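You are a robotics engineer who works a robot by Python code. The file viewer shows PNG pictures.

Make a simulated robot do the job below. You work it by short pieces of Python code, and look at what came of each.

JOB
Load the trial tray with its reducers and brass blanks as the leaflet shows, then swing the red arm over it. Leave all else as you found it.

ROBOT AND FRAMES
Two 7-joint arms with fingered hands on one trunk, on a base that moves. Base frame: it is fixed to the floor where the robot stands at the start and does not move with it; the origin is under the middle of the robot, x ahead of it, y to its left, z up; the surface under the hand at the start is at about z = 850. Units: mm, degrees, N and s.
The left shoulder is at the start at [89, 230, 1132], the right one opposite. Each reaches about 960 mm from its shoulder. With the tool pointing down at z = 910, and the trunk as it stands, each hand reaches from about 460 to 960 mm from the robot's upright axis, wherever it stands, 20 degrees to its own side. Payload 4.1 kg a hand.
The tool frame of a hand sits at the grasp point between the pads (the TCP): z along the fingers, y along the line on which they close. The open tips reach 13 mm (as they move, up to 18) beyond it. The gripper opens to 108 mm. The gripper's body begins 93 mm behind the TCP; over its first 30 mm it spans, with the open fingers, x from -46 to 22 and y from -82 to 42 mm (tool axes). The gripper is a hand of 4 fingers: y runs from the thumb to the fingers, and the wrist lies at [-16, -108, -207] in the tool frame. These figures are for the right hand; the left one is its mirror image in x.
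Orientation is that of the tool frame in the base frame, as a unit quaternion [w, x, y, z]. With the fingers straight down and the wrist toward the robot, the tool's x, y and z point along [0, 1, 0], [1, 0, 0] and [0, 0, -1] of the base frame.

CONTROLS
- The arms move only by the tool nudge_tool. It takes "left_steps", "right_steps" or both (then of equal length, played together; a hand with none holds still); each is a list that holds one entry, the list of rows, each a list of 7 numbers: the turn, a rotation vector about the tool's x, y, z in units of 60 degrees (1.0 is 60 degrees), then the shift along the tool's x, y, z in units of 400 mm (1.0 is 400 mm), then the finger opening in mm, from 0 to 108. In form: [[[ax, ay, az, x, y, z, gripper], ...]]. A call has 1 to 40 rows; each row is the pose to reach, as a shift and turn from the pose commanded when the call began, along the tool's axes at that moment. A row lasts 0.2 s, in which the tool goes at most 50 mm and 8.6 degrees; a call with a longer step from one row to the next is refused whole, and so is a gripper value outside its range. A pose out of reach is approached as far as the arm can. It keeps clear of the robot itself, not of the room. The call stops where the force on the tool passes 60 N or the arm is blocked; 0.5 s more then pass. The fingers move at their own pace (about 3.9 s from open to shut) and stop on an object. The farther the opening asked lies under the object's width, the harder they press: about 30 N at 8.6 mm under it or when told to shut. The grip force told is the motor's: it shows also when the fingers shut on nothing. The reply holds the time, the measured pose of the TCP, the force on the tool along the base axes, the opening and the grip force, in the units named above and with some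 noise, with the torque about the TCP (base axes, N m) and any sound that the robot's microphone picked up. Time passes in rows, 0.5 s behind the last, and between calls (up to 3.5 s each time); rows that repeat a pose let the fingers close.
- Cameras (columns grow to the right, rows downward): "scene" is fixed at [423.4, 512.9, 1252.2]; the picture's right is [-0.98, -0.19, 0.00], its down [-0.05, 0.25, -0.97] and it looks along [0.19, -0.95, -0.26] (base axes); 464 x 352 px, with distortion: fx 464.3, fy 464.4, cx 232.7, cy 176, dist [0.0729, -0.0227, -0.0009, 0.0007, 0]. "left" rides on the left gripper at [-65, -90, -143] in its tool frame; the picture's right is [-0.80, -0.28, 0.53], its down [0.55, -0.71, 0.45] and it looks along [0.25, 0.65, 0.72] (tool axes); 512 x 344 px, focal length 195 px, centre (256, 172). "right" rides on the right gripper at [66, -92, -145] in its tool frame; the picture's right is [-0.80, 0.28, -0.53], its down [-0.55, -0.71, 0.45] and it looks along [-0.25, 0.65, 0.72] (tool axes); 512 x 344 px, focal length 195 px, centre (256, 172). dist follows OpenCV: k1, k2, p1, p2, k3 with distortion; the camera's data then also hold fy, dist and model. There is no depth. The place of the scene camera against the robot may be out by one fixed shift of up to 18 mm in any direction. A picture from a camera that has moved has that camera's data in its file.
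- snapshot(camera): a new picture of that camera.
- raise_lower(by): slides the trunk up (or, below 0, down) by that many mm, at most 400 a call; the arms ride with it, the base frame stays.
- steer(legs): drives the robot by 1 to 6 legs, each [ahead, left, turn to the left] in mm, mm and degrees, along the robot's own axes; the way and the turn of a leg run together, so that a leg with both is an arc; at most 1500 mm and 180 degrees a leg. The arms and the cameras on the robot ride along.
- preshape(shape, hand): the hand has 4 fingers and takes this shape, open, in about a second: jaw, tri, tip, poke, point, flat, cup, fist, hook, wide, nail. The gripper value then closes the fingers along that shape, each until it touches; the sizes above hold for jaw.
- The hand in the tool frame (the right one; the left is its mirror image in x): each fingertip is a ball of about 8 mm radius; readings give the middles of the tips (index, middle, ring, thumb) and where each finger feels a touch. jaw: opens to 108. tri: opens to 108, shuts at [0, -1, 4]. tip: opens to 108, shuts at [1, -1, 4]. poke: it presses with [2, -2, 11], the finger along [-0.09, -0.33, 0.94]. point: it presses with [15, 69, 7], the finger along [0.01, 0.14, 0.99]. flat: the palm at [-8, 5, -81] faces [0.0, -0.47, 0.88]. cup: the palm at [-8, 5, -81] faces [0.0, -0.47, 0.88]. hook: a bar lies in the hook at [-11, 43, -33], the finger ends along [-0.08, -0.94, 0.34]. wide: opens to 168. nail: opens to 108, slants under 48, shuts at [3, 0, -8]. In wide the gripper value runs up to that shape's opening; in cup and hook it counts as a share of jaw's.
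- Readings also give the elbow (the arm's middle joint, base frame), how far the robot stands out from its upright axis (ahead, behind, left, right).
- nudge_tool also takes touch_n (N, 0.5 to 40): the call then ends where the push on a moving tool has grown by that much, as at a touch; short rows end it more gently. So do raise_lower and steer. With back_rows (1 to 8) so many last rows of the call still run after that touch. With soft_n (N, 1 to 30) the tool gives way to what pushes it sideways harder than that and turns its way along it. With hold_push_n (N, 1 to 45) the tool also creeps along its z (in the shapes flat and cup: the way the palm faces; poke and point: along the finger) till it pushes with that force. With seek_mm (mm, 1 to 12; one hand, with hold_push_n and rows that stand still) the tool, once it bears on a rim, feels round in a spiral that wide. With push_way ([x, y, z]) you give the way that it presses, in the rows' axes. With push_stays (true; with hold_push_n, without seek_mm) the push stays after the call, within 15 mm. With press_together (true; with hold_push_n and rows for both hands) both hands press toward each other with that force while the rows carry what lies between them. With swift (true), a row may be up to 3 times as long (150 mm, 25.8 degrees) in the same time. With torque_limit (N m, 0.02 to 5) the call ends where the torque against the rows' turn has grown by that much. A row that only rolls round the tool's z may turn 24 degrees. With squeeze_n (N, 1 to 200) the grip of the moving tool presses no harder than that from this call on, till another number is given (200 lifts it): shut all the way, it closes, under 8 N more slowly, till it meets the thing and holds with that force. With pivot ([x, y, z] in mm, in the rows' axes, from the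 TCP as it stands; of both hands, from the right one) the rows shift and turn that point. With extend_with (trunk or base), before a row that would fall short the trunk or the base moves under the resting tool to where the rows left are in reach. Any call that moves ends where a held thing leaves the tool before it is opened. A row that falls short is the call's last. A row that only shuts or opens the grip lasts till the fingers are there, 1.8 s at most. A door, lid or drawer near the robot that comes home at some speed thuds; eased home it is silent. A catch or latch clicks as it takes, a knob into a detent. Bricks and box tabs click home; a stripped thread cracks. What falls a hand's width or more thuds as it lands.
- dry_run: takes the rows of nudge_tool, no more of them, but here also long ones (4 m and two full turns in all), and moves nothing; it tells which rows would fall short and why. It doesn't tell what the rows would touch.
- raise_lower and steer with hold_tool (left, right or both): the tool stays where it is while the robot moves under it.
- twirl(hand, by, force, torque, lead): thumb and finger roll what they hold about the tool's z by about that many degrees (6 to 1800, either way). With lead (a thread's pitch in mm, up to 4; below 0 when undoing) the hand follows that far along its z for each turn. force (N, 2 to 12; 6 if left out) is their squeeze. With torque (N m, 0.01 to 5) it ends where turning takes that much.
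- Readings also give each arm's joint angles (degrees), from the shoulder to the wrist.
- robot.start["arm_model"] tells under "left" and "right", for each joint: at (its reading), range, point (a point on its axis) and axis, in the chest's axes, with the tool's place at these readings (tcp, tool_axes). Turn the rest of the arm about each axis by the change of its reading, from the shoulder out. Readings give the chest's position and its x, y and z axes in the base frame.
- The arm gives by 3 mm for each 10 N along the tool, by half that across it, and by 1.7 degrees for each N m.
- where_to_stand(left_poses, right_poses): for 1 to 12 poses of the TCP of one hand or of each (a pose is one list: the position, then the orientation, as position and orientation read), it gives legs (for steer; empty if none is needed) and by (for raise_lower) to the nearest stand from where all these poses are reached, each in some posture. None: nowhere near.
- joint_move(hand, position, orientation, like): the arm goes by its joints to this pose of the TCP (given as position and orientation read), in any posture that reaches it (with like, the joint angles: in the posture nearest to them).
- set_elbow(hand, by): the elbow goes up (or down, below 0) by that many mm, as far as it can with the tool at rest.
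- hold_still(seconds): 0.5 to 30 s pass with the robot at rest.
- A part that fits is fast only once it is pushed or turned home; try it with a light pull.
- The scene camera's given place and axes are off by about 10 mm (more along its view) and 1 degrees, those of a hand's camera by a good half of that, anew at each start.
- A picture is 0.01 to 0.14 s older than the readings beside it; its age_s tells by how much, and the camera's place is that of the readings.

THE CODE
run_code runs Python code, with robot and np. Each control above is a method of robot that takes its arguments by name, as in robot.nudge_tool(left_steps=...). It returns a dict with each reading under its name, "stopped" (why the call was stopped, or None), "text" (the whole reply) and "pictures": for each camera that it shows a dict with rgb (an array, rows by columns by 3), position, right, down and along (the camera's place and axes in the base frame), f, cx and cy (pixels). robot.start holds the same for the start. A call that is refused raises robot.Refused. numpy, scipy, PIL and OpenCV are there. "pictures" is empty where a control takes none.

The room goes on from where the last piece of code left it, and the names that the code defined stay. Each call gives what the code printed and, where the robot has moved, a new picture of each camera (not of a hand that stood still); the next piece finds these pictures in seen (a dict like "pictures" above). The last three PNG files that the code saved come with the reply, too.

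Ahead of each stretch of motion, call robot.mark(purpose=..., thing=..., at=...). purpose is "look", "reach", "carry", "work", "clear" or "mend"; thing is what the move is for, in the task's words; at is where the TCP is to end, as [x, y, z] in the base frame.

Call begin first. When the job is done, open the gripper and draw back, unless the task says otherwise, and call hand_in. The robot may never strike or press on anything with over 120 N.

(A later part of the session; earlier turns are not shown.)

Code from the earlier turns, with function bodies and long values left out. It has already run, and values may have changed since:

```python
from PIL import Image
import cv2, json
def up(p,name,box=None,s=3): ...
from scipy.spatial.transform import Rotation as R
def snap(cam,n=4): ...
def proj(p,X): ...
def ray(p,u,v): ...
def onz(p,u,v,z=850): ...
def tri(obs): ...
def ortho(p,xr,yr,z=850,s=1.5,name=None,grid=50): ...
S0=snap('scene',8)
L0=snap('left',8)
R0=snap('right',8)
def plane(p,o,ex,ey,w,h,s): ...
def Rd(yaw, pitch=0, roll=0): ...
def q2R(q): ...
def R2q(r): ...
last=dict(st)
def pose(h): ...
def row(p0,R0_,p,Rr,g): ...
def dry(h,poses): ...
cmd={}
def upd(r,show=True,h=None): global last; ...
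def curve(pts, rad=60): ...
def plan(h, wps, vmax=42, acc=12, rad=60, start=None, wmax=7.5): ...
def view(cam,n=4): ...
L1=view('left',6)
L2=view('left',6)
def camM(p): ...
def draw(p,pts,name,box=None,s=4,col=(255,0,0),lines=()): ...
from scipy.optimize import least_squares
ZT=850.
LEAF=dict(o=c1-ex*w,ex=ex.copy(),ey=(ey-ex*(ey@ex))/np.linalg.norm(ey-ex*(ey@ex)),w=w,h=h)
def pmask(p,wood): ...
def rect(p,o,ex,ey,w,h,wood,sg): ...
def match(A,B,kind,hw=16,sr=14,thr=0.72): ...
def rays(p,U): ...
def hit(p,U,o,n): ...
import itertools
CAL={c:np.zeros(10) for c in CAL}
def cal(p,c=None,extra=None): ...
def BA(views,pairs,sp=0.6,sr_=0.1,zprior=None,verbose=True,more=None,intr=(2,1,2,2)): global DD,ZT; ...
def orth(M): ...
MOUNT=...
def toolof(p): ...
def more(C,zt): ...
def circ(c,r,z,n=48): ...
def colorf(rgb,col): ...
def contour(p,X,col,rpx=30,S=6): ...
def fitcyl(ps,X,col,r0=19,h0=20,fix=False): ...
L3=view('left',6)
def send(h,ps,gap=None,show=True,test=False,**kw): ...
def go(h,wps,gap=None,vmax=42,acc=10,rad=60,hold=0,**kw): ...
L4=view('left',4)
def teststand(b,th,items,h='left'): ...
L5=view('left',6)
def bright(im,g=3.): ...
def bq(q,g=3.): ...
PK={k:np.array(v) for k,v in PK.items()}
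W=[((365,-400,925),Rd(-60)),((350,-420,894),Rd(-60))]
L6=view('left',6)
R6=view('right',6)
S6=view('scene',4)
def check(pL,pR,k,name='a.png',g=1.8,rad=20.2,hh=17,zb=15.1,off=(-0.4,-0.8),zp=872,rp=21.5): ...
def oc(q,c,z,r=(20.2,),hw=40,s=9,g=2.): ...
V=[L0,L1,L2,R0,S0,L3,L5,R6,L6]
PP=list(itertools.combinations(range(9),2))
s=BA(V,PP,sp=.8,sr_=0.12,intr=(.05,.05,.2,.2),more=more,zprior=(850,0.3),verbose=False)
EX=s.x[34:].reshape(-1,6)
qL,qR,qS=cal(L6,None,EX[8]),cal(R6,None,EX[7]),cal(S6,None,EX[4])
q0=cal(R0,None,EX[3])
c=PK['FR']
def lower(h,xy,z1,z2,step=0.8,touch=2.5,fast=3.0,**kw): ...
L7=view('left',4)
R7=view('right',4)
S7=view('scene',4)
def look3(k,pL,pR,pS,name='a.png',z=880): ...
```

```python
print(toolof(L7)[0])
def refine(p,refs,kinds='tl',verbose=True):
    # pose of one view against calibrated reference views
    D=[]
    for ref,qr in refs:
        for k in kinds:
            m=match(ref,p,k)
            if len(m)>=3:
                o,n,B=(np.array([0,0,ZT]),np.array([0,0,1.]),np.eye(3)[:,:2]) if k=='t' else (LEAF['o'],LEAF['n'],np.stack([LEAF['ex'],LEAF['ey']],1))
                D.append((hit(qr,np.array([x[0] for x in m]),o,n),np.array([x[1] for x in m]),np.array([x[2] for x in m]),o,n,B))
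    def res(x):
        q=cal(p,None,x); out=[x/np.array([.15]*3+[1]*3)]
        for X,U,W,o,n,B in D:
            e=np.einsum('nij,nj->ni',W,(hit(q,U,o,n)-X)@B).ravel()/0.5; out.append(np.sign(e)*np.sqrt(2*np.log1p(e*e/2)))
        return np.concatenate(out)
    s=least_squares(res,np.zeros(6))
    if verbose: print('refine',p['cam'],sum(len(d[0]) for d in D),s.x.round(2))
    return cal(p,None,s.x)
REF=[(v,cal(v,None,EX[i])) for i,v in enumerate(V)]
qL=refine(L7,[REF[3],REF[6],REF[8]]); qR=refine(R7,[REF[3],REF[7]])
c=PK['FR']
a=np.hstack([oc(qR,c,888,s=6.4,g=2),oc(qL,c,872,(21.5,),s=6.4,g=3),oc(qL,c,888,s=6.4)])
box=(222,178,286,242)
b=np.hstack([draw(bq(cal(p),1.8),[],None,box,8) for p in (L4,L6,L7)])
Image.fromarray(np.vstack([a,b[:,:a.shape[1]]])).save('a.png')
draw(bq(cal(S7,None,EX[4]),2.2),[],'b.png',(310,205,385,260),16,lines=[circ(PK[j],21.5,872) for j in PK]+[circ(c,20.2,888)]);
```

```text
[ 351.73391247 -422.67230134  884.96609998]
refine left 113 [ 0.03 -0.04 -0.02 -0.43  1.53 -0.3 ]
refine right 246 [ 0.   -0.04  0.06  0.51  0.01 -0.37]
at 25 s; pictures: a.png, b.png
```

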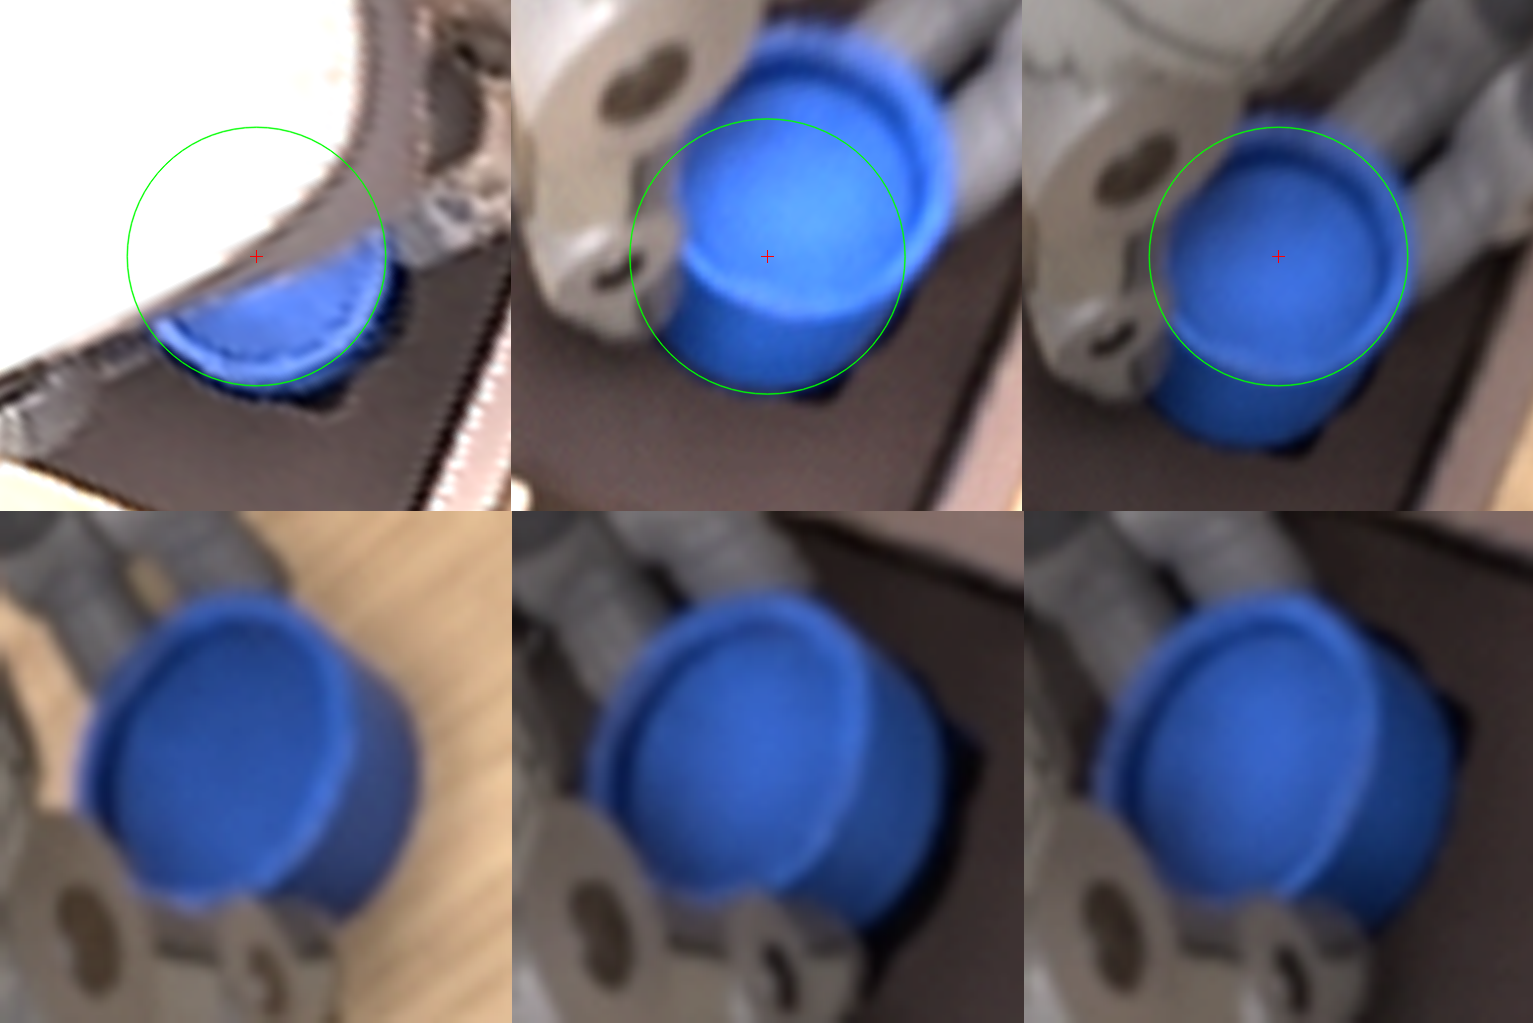

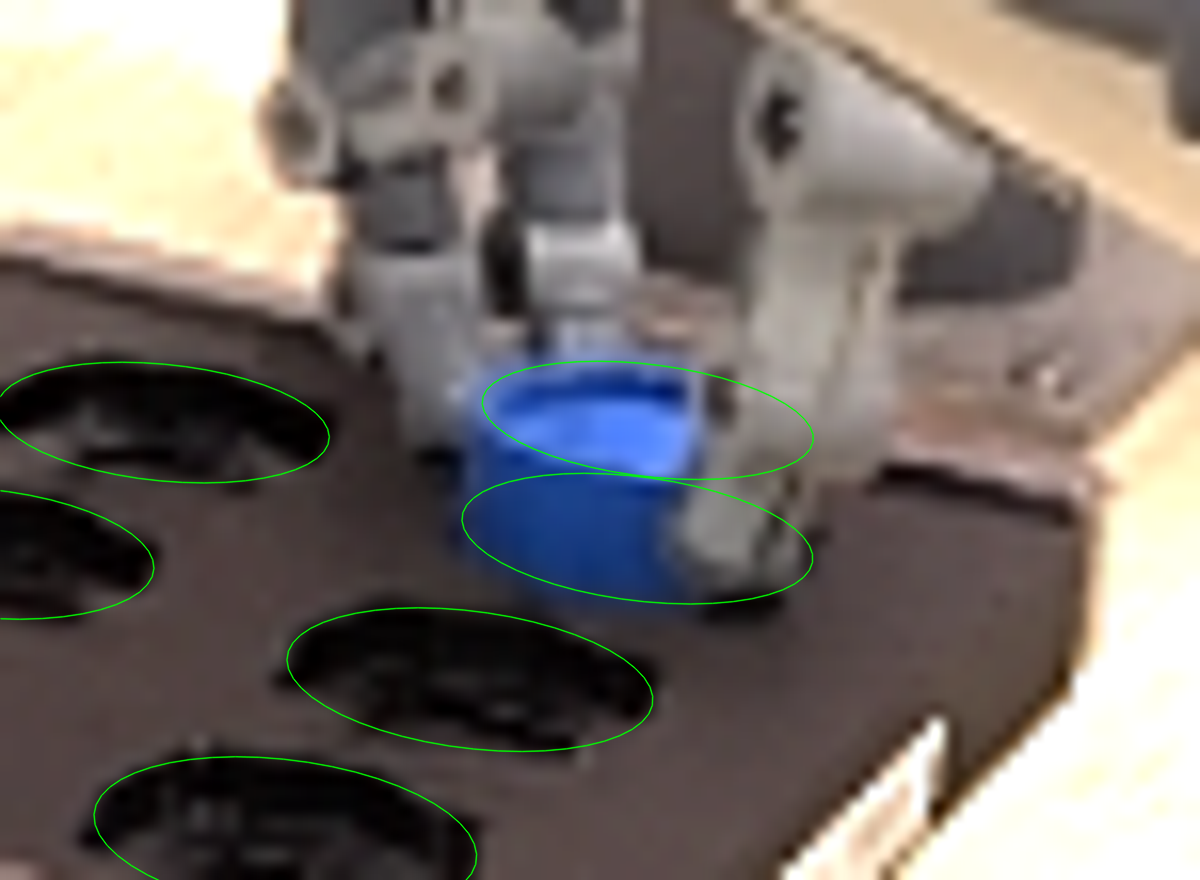

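```python
_lower=lower
def lower(h,xy,z1,z2,**kw):
    r0=cmd[h][1]; r=_lower(h,xy,z1,z2,**kw)
    if r['stopped']: cmd[h]=(np.r_[xy,pose(h)[0][2]],r0)
    return r
cmd['left']=(np.array([350.5,-418.9,884.8]),Rd(-60))
robot.mark(purpose='clear',thing='blue reducer in the front right pocket',at=[350,-419,886])
r=send('left',[(cmd['left'][0]+[0,0,0.7],cmd['left'][1])]*2,gap=50)
L8=view('left',4); R8=view('right',4); S8=view('scene',4)
look3('FR',L8,R8,S8)
print(fitcyl([L0],(700,260,860),'yellow'),fitcyl([L0],(850,380,860),'yellow',20.3,18,True),fitcyl([L2],(850,380,860),'yellow',20.3,18,True))
ortho(cal(L0),(520,1080),(-20,750),s=2,name='b.png');
```

```text
time_s: 26.9
left_position: [352.7, -420.7, 884.9]
left_orientation: [0.001, 0.965, 0.26, -0.003]
left_contact_force: [0.7, -1.0, 0.7]
left_moment: [0.01, -0.04, 0.05]
left_finger_gap: 51.6
left_grip_force: 0.2
left_shape: tri
left_fingertips: [[-9.4, 32.8, 4.0], [9.2, 33.5, 3.7], [27.0, -7.6, -60.0], [3.7, -32.9, 2.6]]
left_touch: [-, [14.3, 32.8, 12.7], -, -]
left_joint angles: [99.7, 4.0, -76.7, 79.8, -118.2, 68.7, -111.0]
left_elbow: [496.8, -44.0, 1154.8]
left joints allow a turn about the tool's z of: [40.0, -30.0]
robot x, y, heading: [47.1, 65.0, -25.9]
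stopped None | err [ 2.2 -1.8 -0.6] [-0.2   0.3   0.16]
(array([693.05, 261.98,  20.41,  12.87]), np.float64(0.12)) (array([850.32, 382.18,  19.88,  17.96]), np.float64(0.23)) (array([852.46, 381.84,  19.03,  17.89]), np.float64(0.24))
at 27 s; pictures: scene, left, a.png, b.png
```

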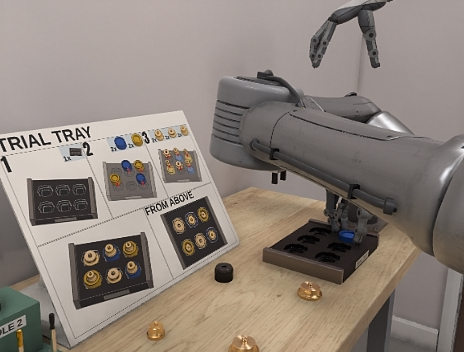

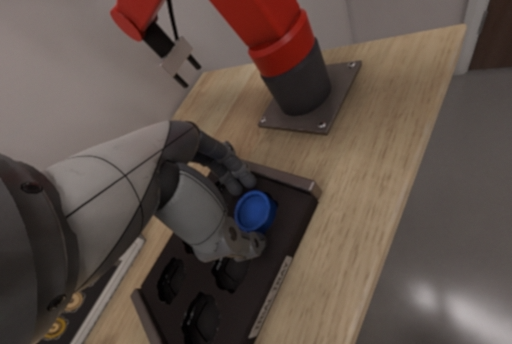

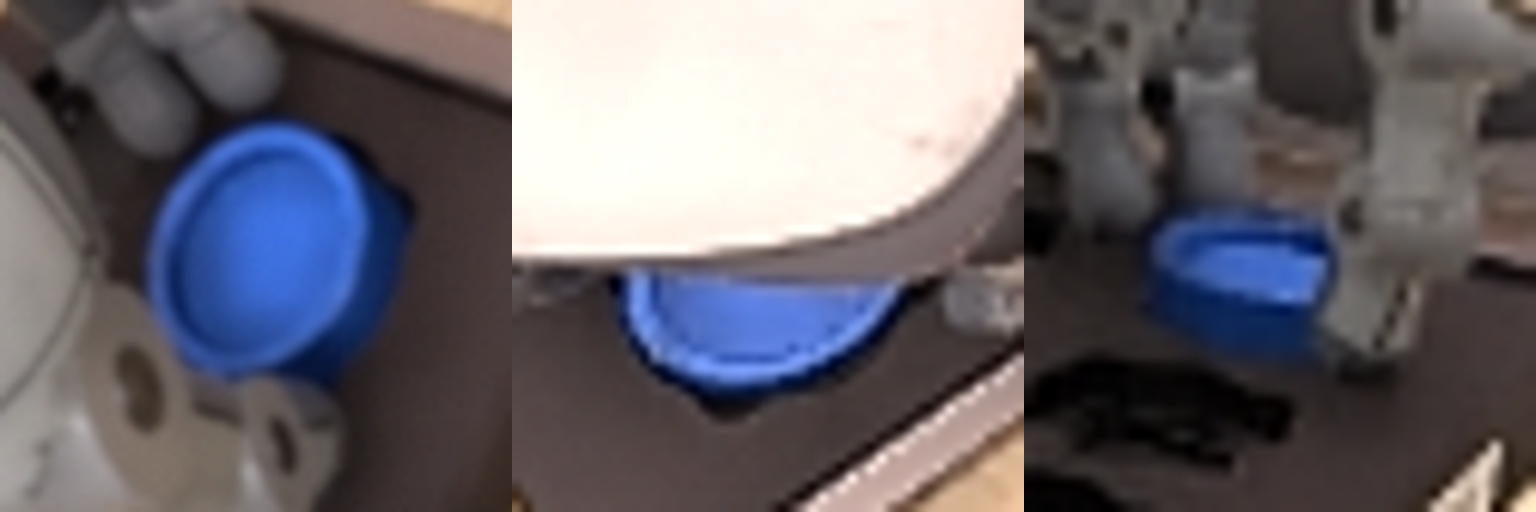

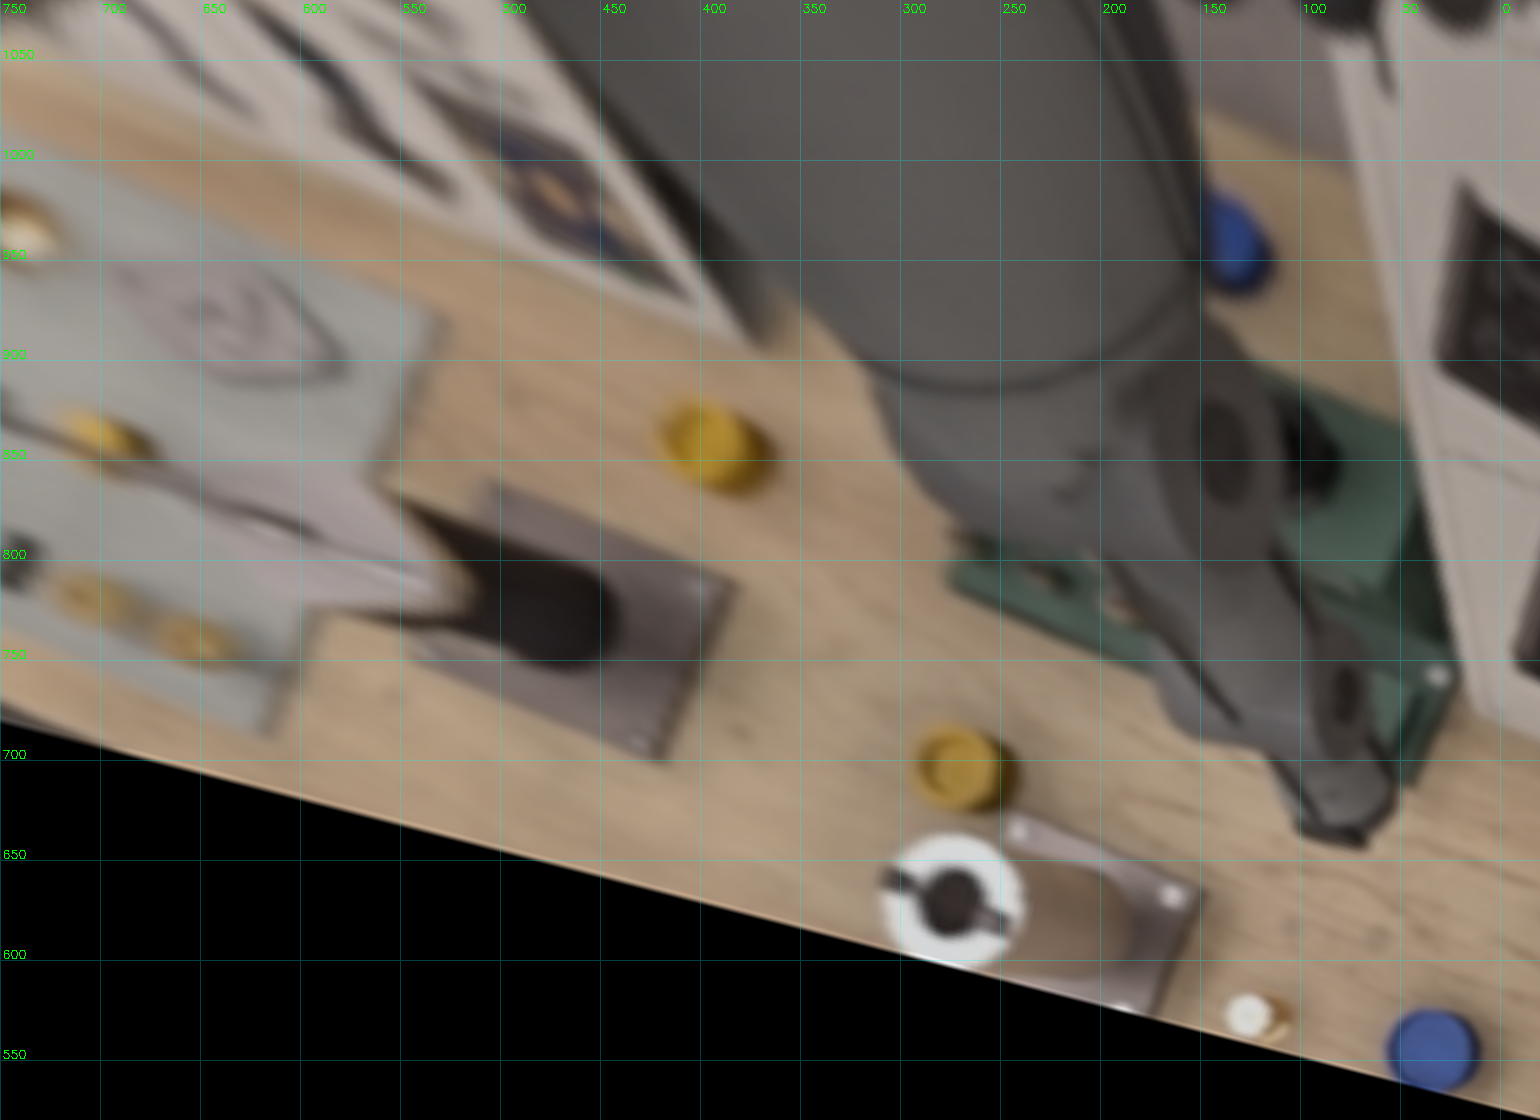

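```python
q0,q1,q2,q3,qs=[cal(v) for v in (L0,L1,L2,L3,S0)]
T=lambda *o:tri([(q,u/3-1/3,v/3-1/3) for q,u,v in o])
print('cyl top',T((q0,637,987),(q2,398,952)))
print('tool top',T((q1,708,418),(q3,258,370)))
print('leaflet TL',T((q1,686,159),(q2,220,47)))
print('leaflet TR',T((q0,1511,176),(cal(L5),347,33),(cal(R0),702,209)))
print('brush top',T((qs,155,940),(q1,765,515)))
print('console corner',T((qs,118,905),(q1,796,470),(q0,775,722)))
print('leaflet2 TR', [onz(q1,388/3,347/3,z).round() for z in (1000,1050,1100,1125)])
print('pink', T((q0,466,895),(q1,455,706)))
a=draw(q1,[],None,(110,120,310,270),3.8); b=draw(q2,[],None,(40,194,240,344),3.8); c=draw(q3,[],None,(40,80,240,230),3.8); d=draw(q3,[],None,(20,194,220,344),3.8)
Image.fromarray(bright(np.vstack([np.hstack([a,b]),np.hstack([c,d])]),1.4)).save('a.png')
```

```text
cyl top (array([617.40669195, 206.31543852, 924.36291731]), [array([-0.1,  0.1]), array([ 0.2, -0.2])])
tool top (array([801.92822166,  61.88696623, 979.51136734]), [array([-0.5,  0.3]), array([ 0.9, -0.6])])
leaflet TL (array([ 857.33194101,  -44.26111502, 1116.05988254]), [array([ 0.5, -0.1]), array([-0.9,  0.2])])
leaflet TR (array([ 707.42936082, -435.04802464, 1115.14944537]), [array([ 0.6, -0.8]), array([-0.6,  0. ]), array([-0.3,  0.5])])
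brush top (array([714.26586347,  60.01190566, 936.18866871]), [array([-1.4, -1.3]), array([0.6, 0.8])])
console corner (array([750.75882855,  24.48673286, 923.78818957]), [array([0.9, 0.9]), array([ 0.3, -0.5]), array([-0.7,  0. ])])
leaflet2 TR [array([1511.,  588., 1000.]), array([1303.,  465., 1050.]), array([1095.,  343., 1100.]), array([ 991.,  281., 1125.])]
pink (array([763.87762948, 453.40721381, 906.75915097]), [array([-2.6,  0.9]), array([ 2.8, -0.5])])
at 27 s; pictures: a.png
```

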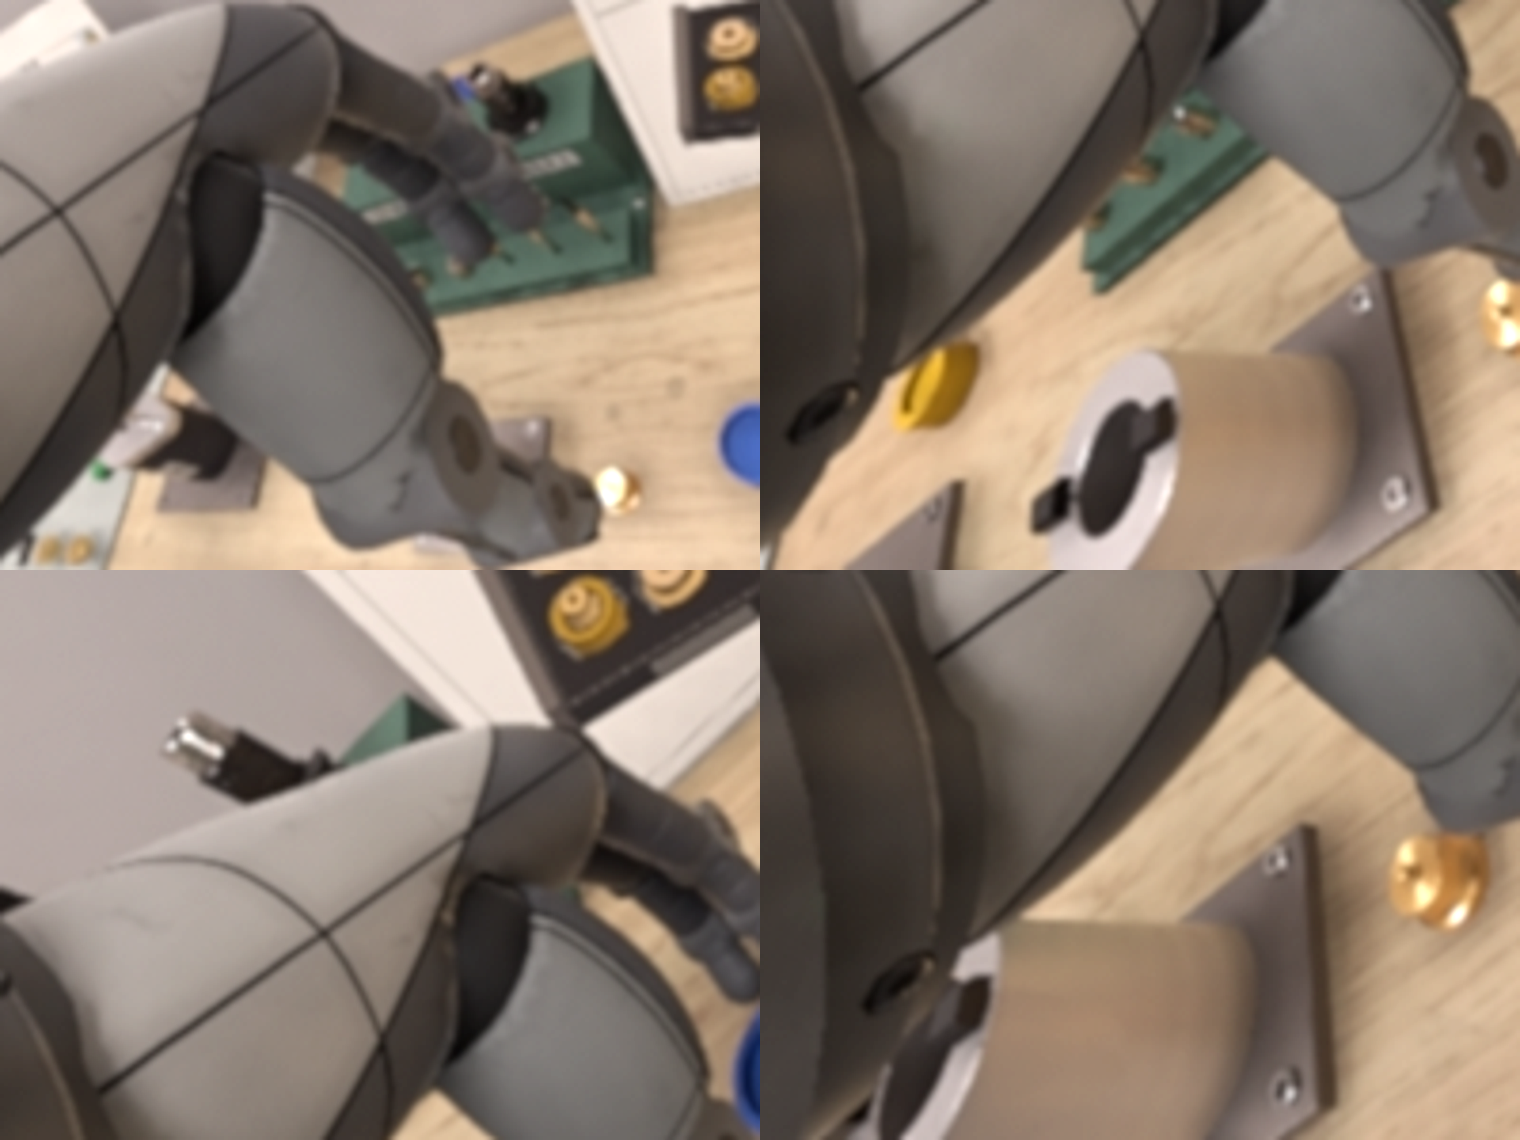

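```python
W=[((351,-419,950),Rd(-60)),((560,60,1010),Rd(-28)),((692,261,1000),Rd(-10)),((692,261,915),Rd(-10))]
go('left',W,test=True)
robot.mark(purpose='reach',thing='near yellow reducer',at=[692,261,867])
r=go('left',W,gap=56,rad=[45,150,60],acc=8)
L9=view('left',6); R9=view('right',4); S9=view('scene',4)
up(L9,'a.png')
print(toolof(L9)[0],fitcyl([L9],(692,261,860),'yellow'),fitcyl([L9],(692,261,860),'yellow',20.4,17,True))
up(bq(R9,1.6),'b.png',(0,140,190,300),6)
```

```text
25 every row is in reach
left fingertips at the last pose, as now bent (base frame): [[722.0, 247.0, 907.0], [726.0, 264.0, 907.0], [688.0, 290.0, 971.0], [659.0, 270.0, 909.0]]
time_s: 33.2
left_position: [690.4, 260.7, 911.4]
left_orientation: [0.002, 0.765, 0.644, -0.002]
left_contact_force: [0.0, -0.2, 0.1]
left_moment: [0.01, -0.04, 0.0]
left_finger_gap: 55.2
left_grip_force: 0.0
left_shape: tri
left_fingertips: [[-8.7, 35.0, 4.0], [9.4, 35.9, 3.8], [27.0, -7.6, -60.0], [2.3, -36.1, 3.0]]
left_joint angles: [68.8, 109.3, -75.8, 119.9, -108.0, 50.3, -124.1]
left_elbow: [404.4, 555.7, 1226.3]
left joints allow a turn about the tool's z of: [20.0, -320.0]
robot x, y, heading: [47.1, 65.0, -25.9]
stopped None | err [-1.6 -0.3 -3.6] [-0.32  0.03  0.18]
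[691.62980471 259.01954062 911.91132458] (array([694.89, 258.07,  20.58,  13.89]), np.float64(0.25)) (array([693.92, 257.68,  20.01,  16.47]), np.float64(0.32))
at 33 s; pictures: scene, left, a.png, b.png
```

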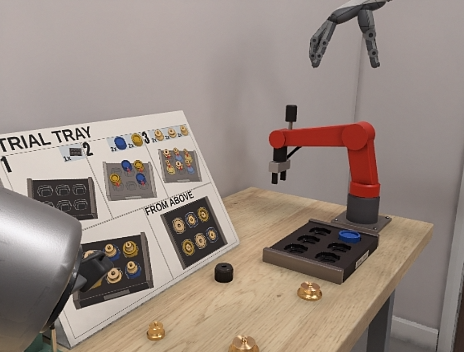

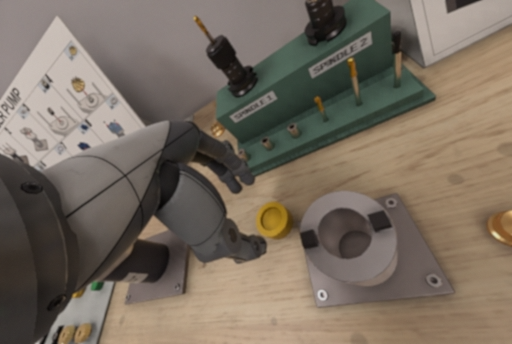

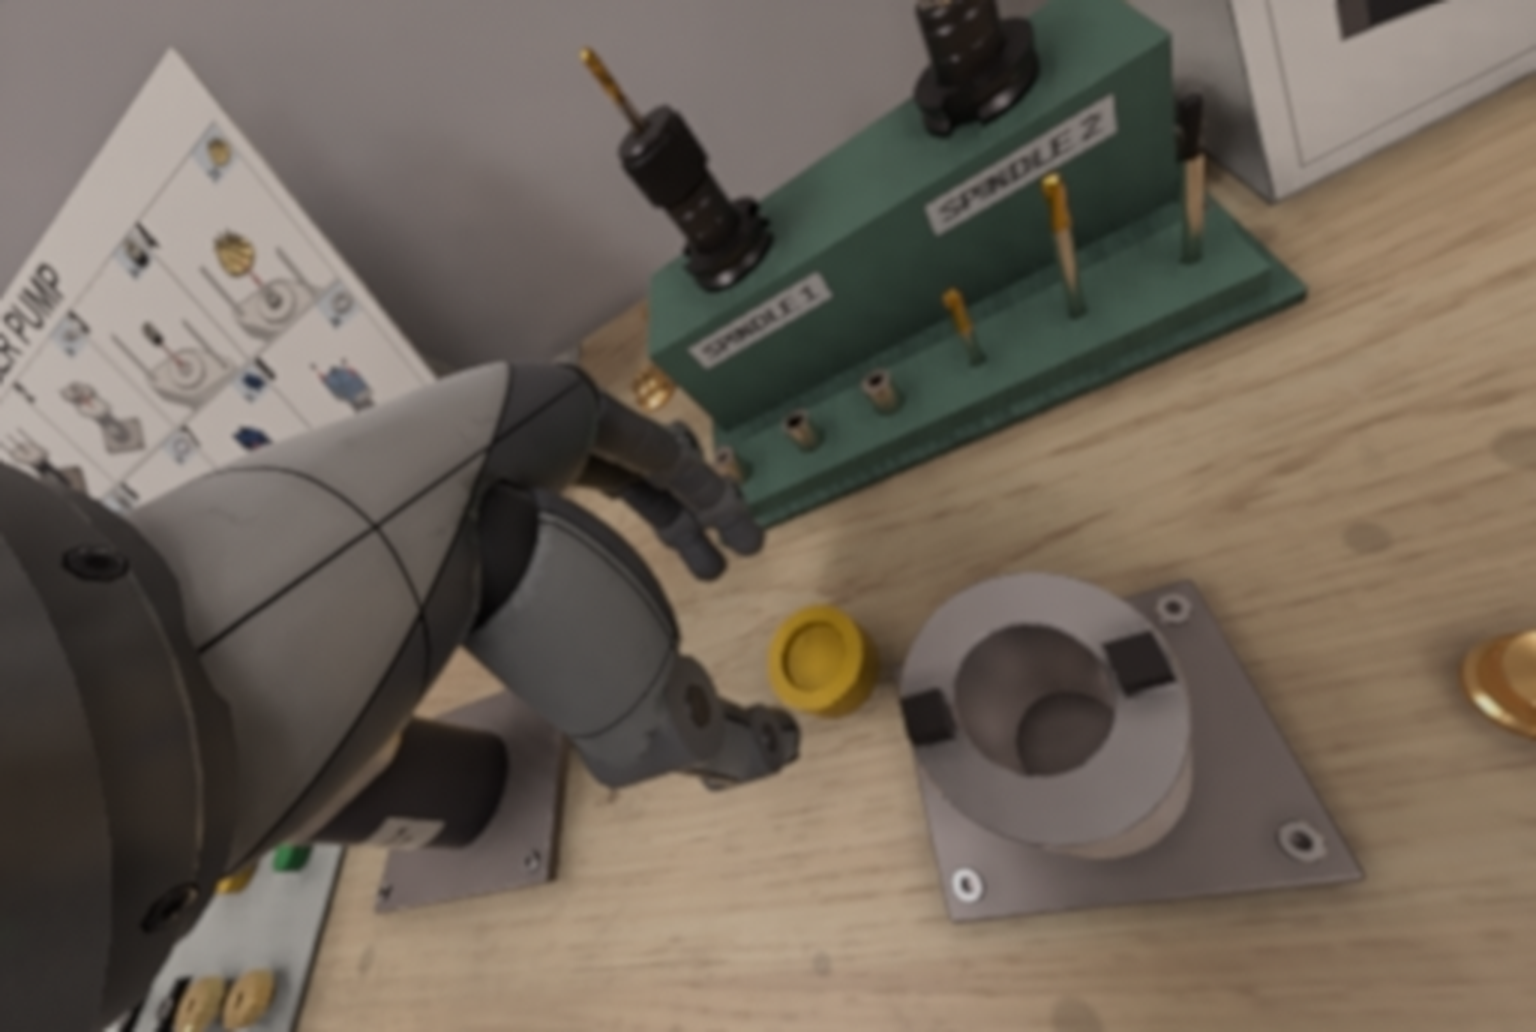

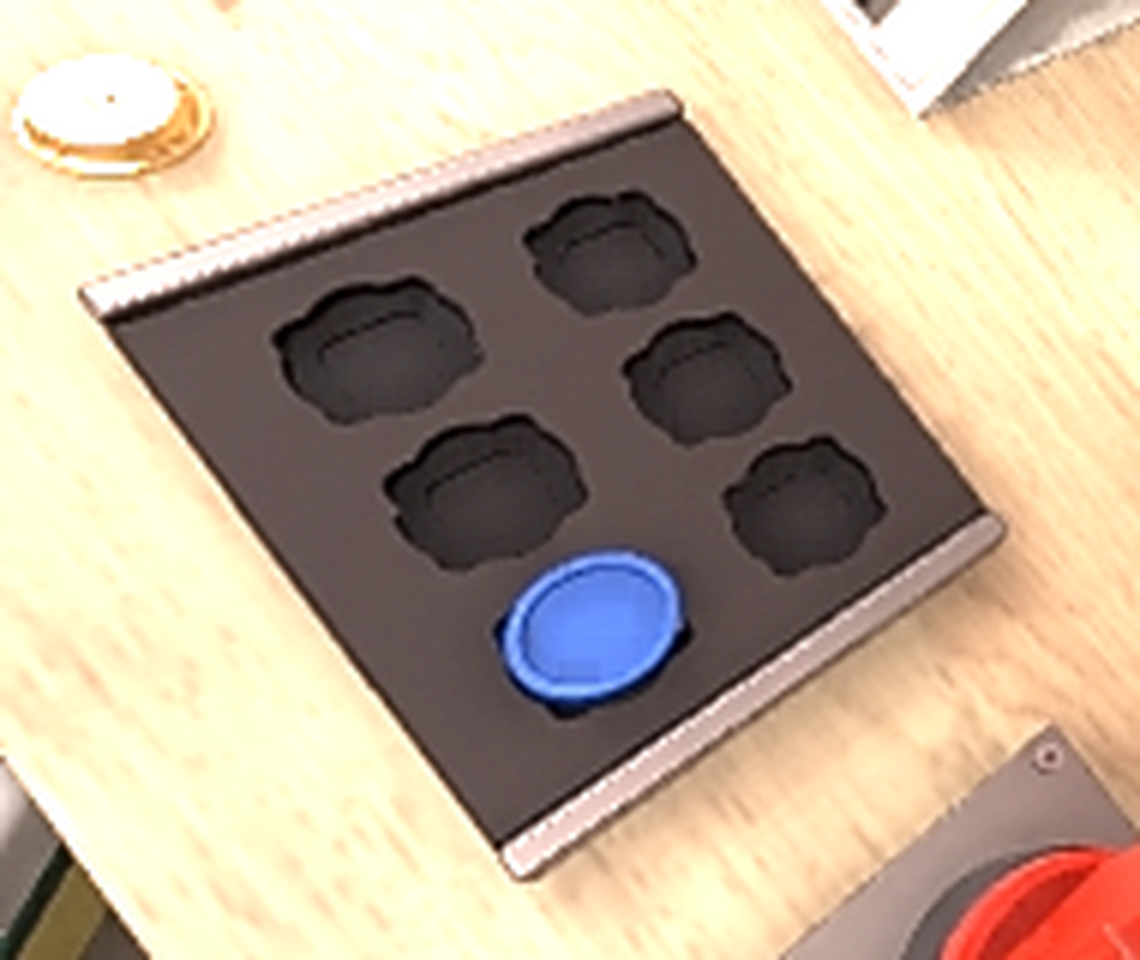

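```python
q9=cal(L9); print('blank5',onz(q9,217.3,129.5,860).round(1))
print('leaflet2 TR',T((q1,388,347),(q9,172,46)))
def rel(h,d,**kw):
    p0,r0=cmd[h]; d=np.array(d,float)
    return go(h,[(p0+d*[1,1,.55],r0),(p0+d,r0)],**kw)
r=rel('left',(3.7,-1.1,-45),vmax=12,acc=4)
L10=view('left',4)
def held(p,name='a.png',off=(-0.3,-1),rad=20.3,hh=17.5,g=1.5,z0=None):
    t,rr=toolof(p); c=t+rr.apply([off[0],off[1],0]); z0=ZT if z0 is None else z0
    draw(bq(cal(p),g),t+rr.apply(np.array(last['left_fingertips'])[[0,1,3]]),name,(200,160,320,275),8,lines=[circ(c,rad,z0),circ(c,rad,z0+hh)])
held(L10); print(toolof(L10)[0],fitcyl([L10],(692,261,860),'yellow',20.4,16,True))
```

```text
blank5 [927.6 256.6 860. ]
leaflet2 TR (array([1036.74154133,  307.79934669, 1114.89788683]), [array([ 0.2, -0. ]), array([-0.4, -0.1])])
time_s: 34.8
left_position: [693.6, 258.6, 867.2]
left_orientation: [0.002, 0.765, 0.644, -0.002]
left_contact_force: [-0.6, -0.9, -0.3]
left_moment: [-0.01, 0.01, 0.03]
left_finger_gap: 55.2
left_grip_force: 0.0
left_shape: tri
left_fingertips: [[-8.7, 35.0, 4.0], [9.4, 35.9, 3.8], [27.0, -7.6, -60.0], [2.3, -36.1, 3.0]]
left_joint angles: [64.8, 106.2, -77.5, 119.8, -115.4, 47.1, -118.1]
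left_elbow: [423.9, 549.3, 1212.1]
left joints allow a turn about the tool's z of: [20.0, -320.0]
robot x, y, heading: [47.1, 65.0, -25.9]
stopped None | err [-2.1 -1.3 -2.8] [-0.32  0.03  0.18]
[692.91485407 259.19113649 867.9583615 ] (array([697.68, 260.57,  20.84,  11.59]), np.float64(0.59))
at 35 s; pictures: scene, left, a.png
```

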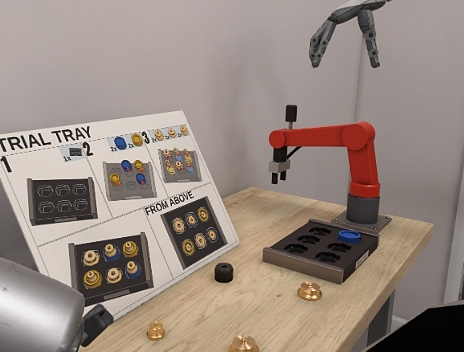

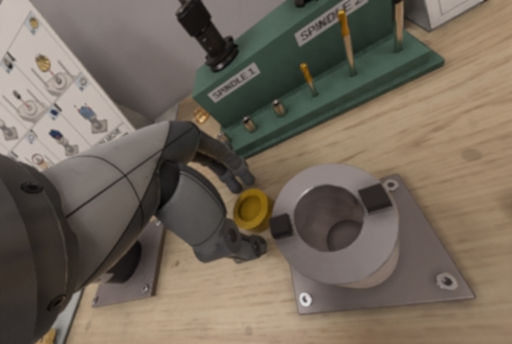

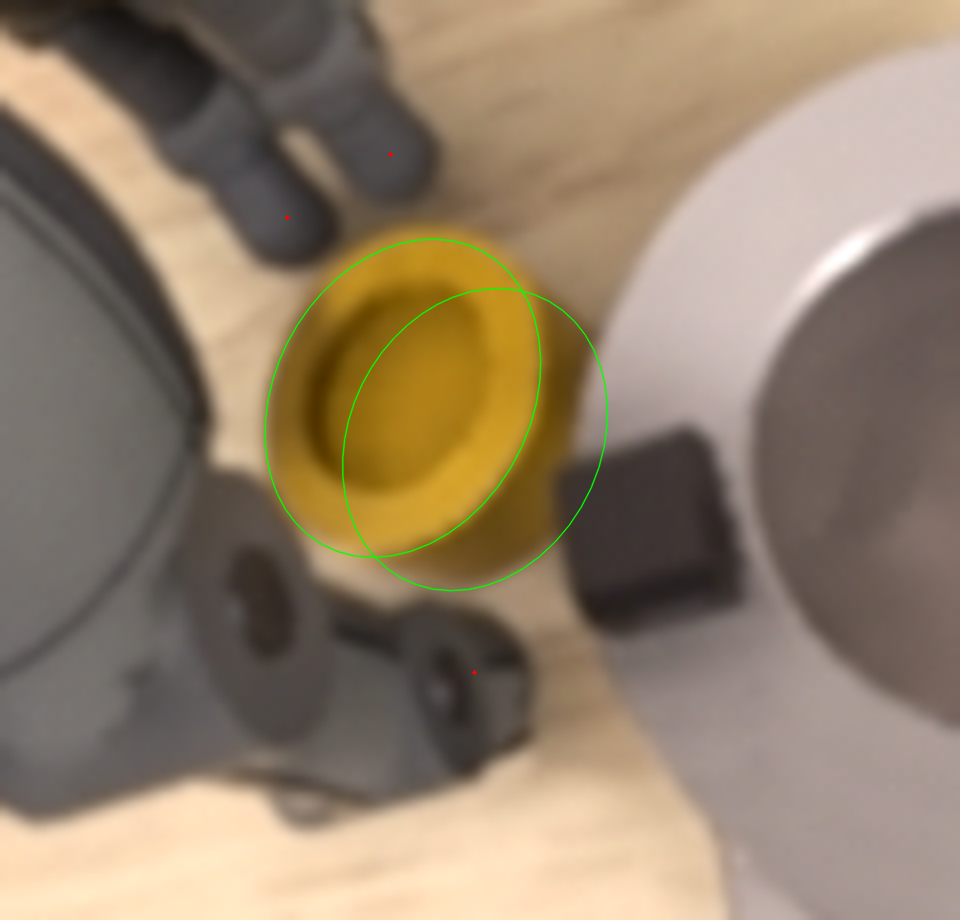

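```python
def grip(h,dz=0,d=(0,0),sq=10):
    p0,r0=cmd[h]; p=p0+[d[0],d[1],dz]
    r=send(h,[(p,r0)]*2,gap=0,squeeze_n=sq,show=False)
    print({k:last.get(h+'_'+k) for k in('position','finger_gap','grip_force','fingertips','contact_force')},r.get(h+'_touch'))
    return r
def ntouch(r,h='left'): return sum(1 for t in (r.get(h+'_touch') or []) if t is not None and not isinstance(t,str))
r=grip('left',-0.8,(0.7,0))
print(ntouch(r))
L11=view('left',3); held(L11)
W=[((696,260,1005),Rd(-10)),((540,20,1005),Rd(-32)),((409.5,-444.5,960),Rd(-60)),((409.5,-444.5,897),Rd(-60))]
if ntouch(r)>=3 and last['left_grip_force']>8:
    robot.mark(purpose='carry',thing='yellow reducer to the back right pocket',at=[409,-445,885])
    go('left',W,test=True,rad=[60,150,45],acc=6)
    r=go('left',W,rad=[60,150,45],acc=6)
    L12=view('left',4); R12=view('right',4); S12=view('scene',4)
```

```text
{'position': [693.6, 259.1, 866.4], 'finger_gap': 39.1, 'grip_force': 0.1, 'fingertips': [[-9.6, 25.9, 3.9], [8.7, 25.9, 3.9], [27.0, -7.6, -60.0], [1.9, -27.7, 3.3]], 'contact_force': [0.3, 0.5, -0.2]} [[-7.8, 19.7, 4.1], None, None, [0.2, -20.4, 2.5]]
2
at 36 s; pictures: scene, left, a.png
```

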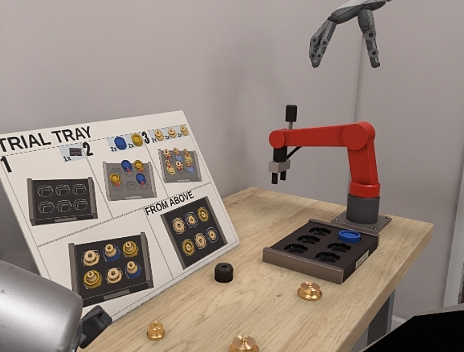

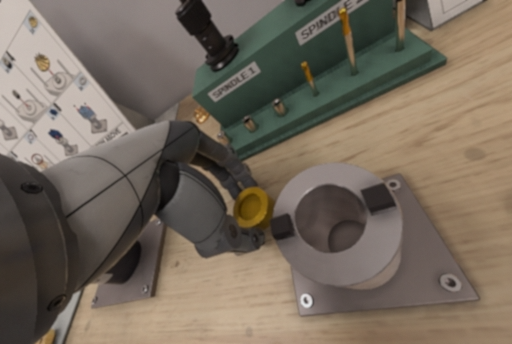

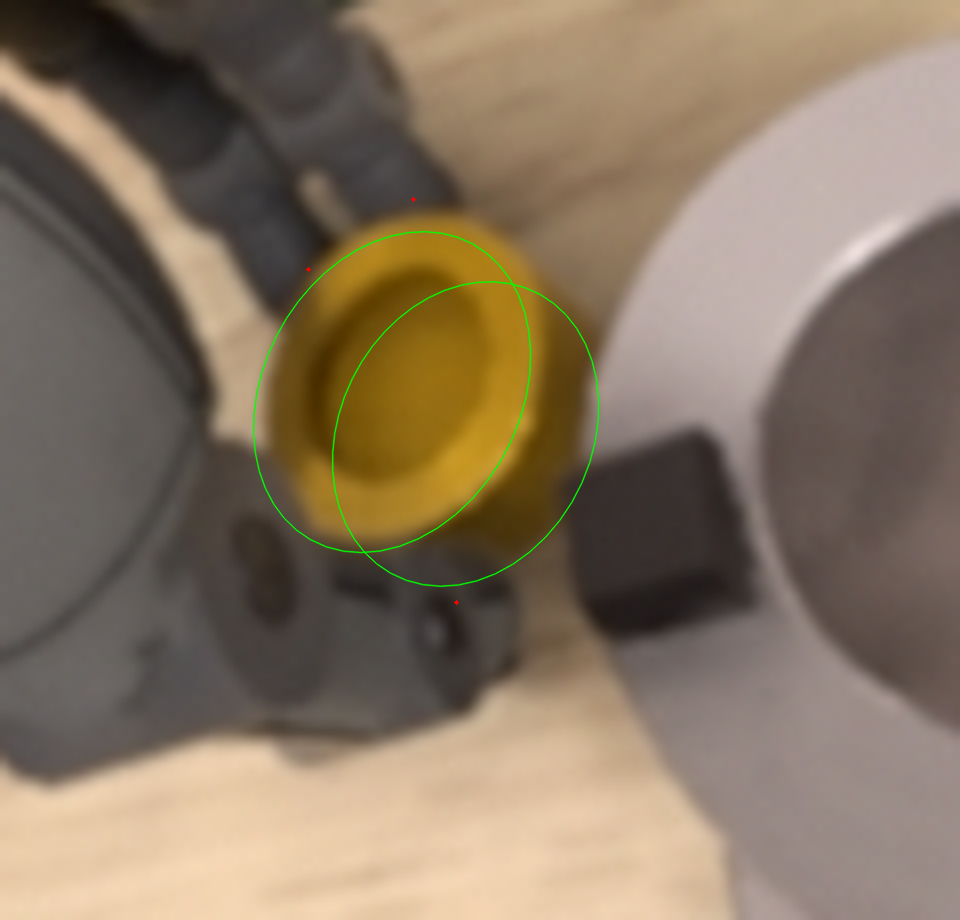

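```python
r=send('left',[cmd['left']],gap=0,show=False)
print({k:last.get('left_'+k) for k in('position','finger_gap','grip_force','fingertips','contact_force')},r.get('left_touch'))
def grip(h,dz=0,d=(0,0),sq=10,n=None):
    p0,r0=cmd[h]; p=p0+[d[0],d[1],dz]
    r=send(h,[(p,r0)]*(n or (2 if (dz==0 and not any(d)) else 6)),gap=0,squeeze_n=sq,show=False)
    print({k:last.get(h+'_'+k) for k in('position','finger_gap','grip_force','fingertips','contact_force')},r.get(h+'_touch'))
    return r
L11=view('left',3)
if ntouch(r)>=3 and last['left_grip_force']>7:
    robot.mark(purpose='carry',thing='yellow reducer to the back right pocket',at=[409,-445,885])
    r=go('left',W,rad=[60,150,45],acc=6)
    L12=view('left',4); R12=view('right',4); S12=view('scene',4)
    def align(k,pL,pR,pS,zb,zt,rb=20.5,rt=20.5,c=None,zp=872,rp=21.5,gl=1.6):
        global qL,qR
        qL=refine(pL,[REF[3],REF[6],REF[8]]); qR=cal(pR,None,EX[7]); c=PK[k] if c is None else c
        a=np.hstack([oc(qR,c,zt,(rt,),s=8,hw=32,g=1.3),oc(qL,c,zb,(rb,),s=8,hw=32,g=gl*1.3),oc(qL,c,zt,(rt,),s=8,hw=32,g=gl)])
        qs=cal(pS,None,EX[4]); u=proj(qs,np.array([[*c,zb]]))[0].round().astype(int)
        b=np.hstack([oc(qR,c,zp,(rp,),s=8,hw=32,g=2.5),oc(qL,c,zp,(rp,),s=8,hw=32,g=3),draw(bq(qs,1.6),[],None,(u[0]-20,u[1]-22,u[0]+20,u[1]+18),12.8,lines=[circ(c,rp,zp),circ(c,rb,zb),circ(c,rt,zt)])[:511,:511]])
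        Image.fromarray(np.vstack([a,b])).save('a.png')
        M=camM(qL)@R.from_rotvec(CAL['left'][:3],degrees=True).as_matrix().T; pos=qL['position']-M@CAL['left'][3:6]
        t=pos-(M@MOUNT['left'][1].T)@MOUNT['left'][0]; print('tcp by picture',t.round(1),'reading',pose('left')[0],'target',c); return t
    z=pose('left')[0][2]; align('BR',L12,R12,S12,z-16.4,z+1.6)
```

```text
{'position': [693.8, 259.1, 866.3], 'finger_gap': 34.4, 'grip_force': 7.3, 'fingertips': [[-10.1, 24.9, 3.9], [8.8, 22.1, 4.6], [27.0, -8.3, -63.3], [2.5, -27.1, 3.1]], 'contact_force': [-0.2, 0.5, 0.6]} [[-8.2, 19.6, 4.3], [6.2, 17.4, 4.4], None, [0.3, -21.2, 3.0]]
time_s: 42.7
left_position: [410.0, -447.4, 896.0]
left_orientation: [0.001, 0.965, 0.261, -0.004]
left_contact_force: [-0.1, 0.5, -0.8]
left_moment: [0.0, -0.03, -0.02]
left_finger_gap: 32.4
left_grip_force: 9.7
left_shape: tri
left_fingertips: [[-9.0, 23.3, 4.3], [8.8, 20.8, 5.1], [26.6, -4.0, -71.0], [2.5, -27.1, 3.1]]
left_touch: [[-8.0, 19.1, 5.1], [7.2, 15.3, 4.7], -, [-0.5, -20.6, 3.2]]
left_joint angles: [98.9, 5.1, -76.1, 70.1, -114.7, 64.3, -121.8]
left_elbow: [502.5, -40.0, 1152.1]
left joints allow a turn about the tool's z of: [30.0, -30.0]
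robot x, y, heading: [47.1, 65.0, -25.9]
stopped None | err [ 0.5 -2.9 -1. ] [-0.23  0.41  0.27]
refine left 109 [ 0.09 -0.03  0.03 -0.35  0.03 -0.59]
tcp by picture [ 409.7 -446.4  895.8] reading [ 410.  -447.4  896. ] target [ 408.5 -445. ]
at 43 s; pictures: scene, left, a.png
```

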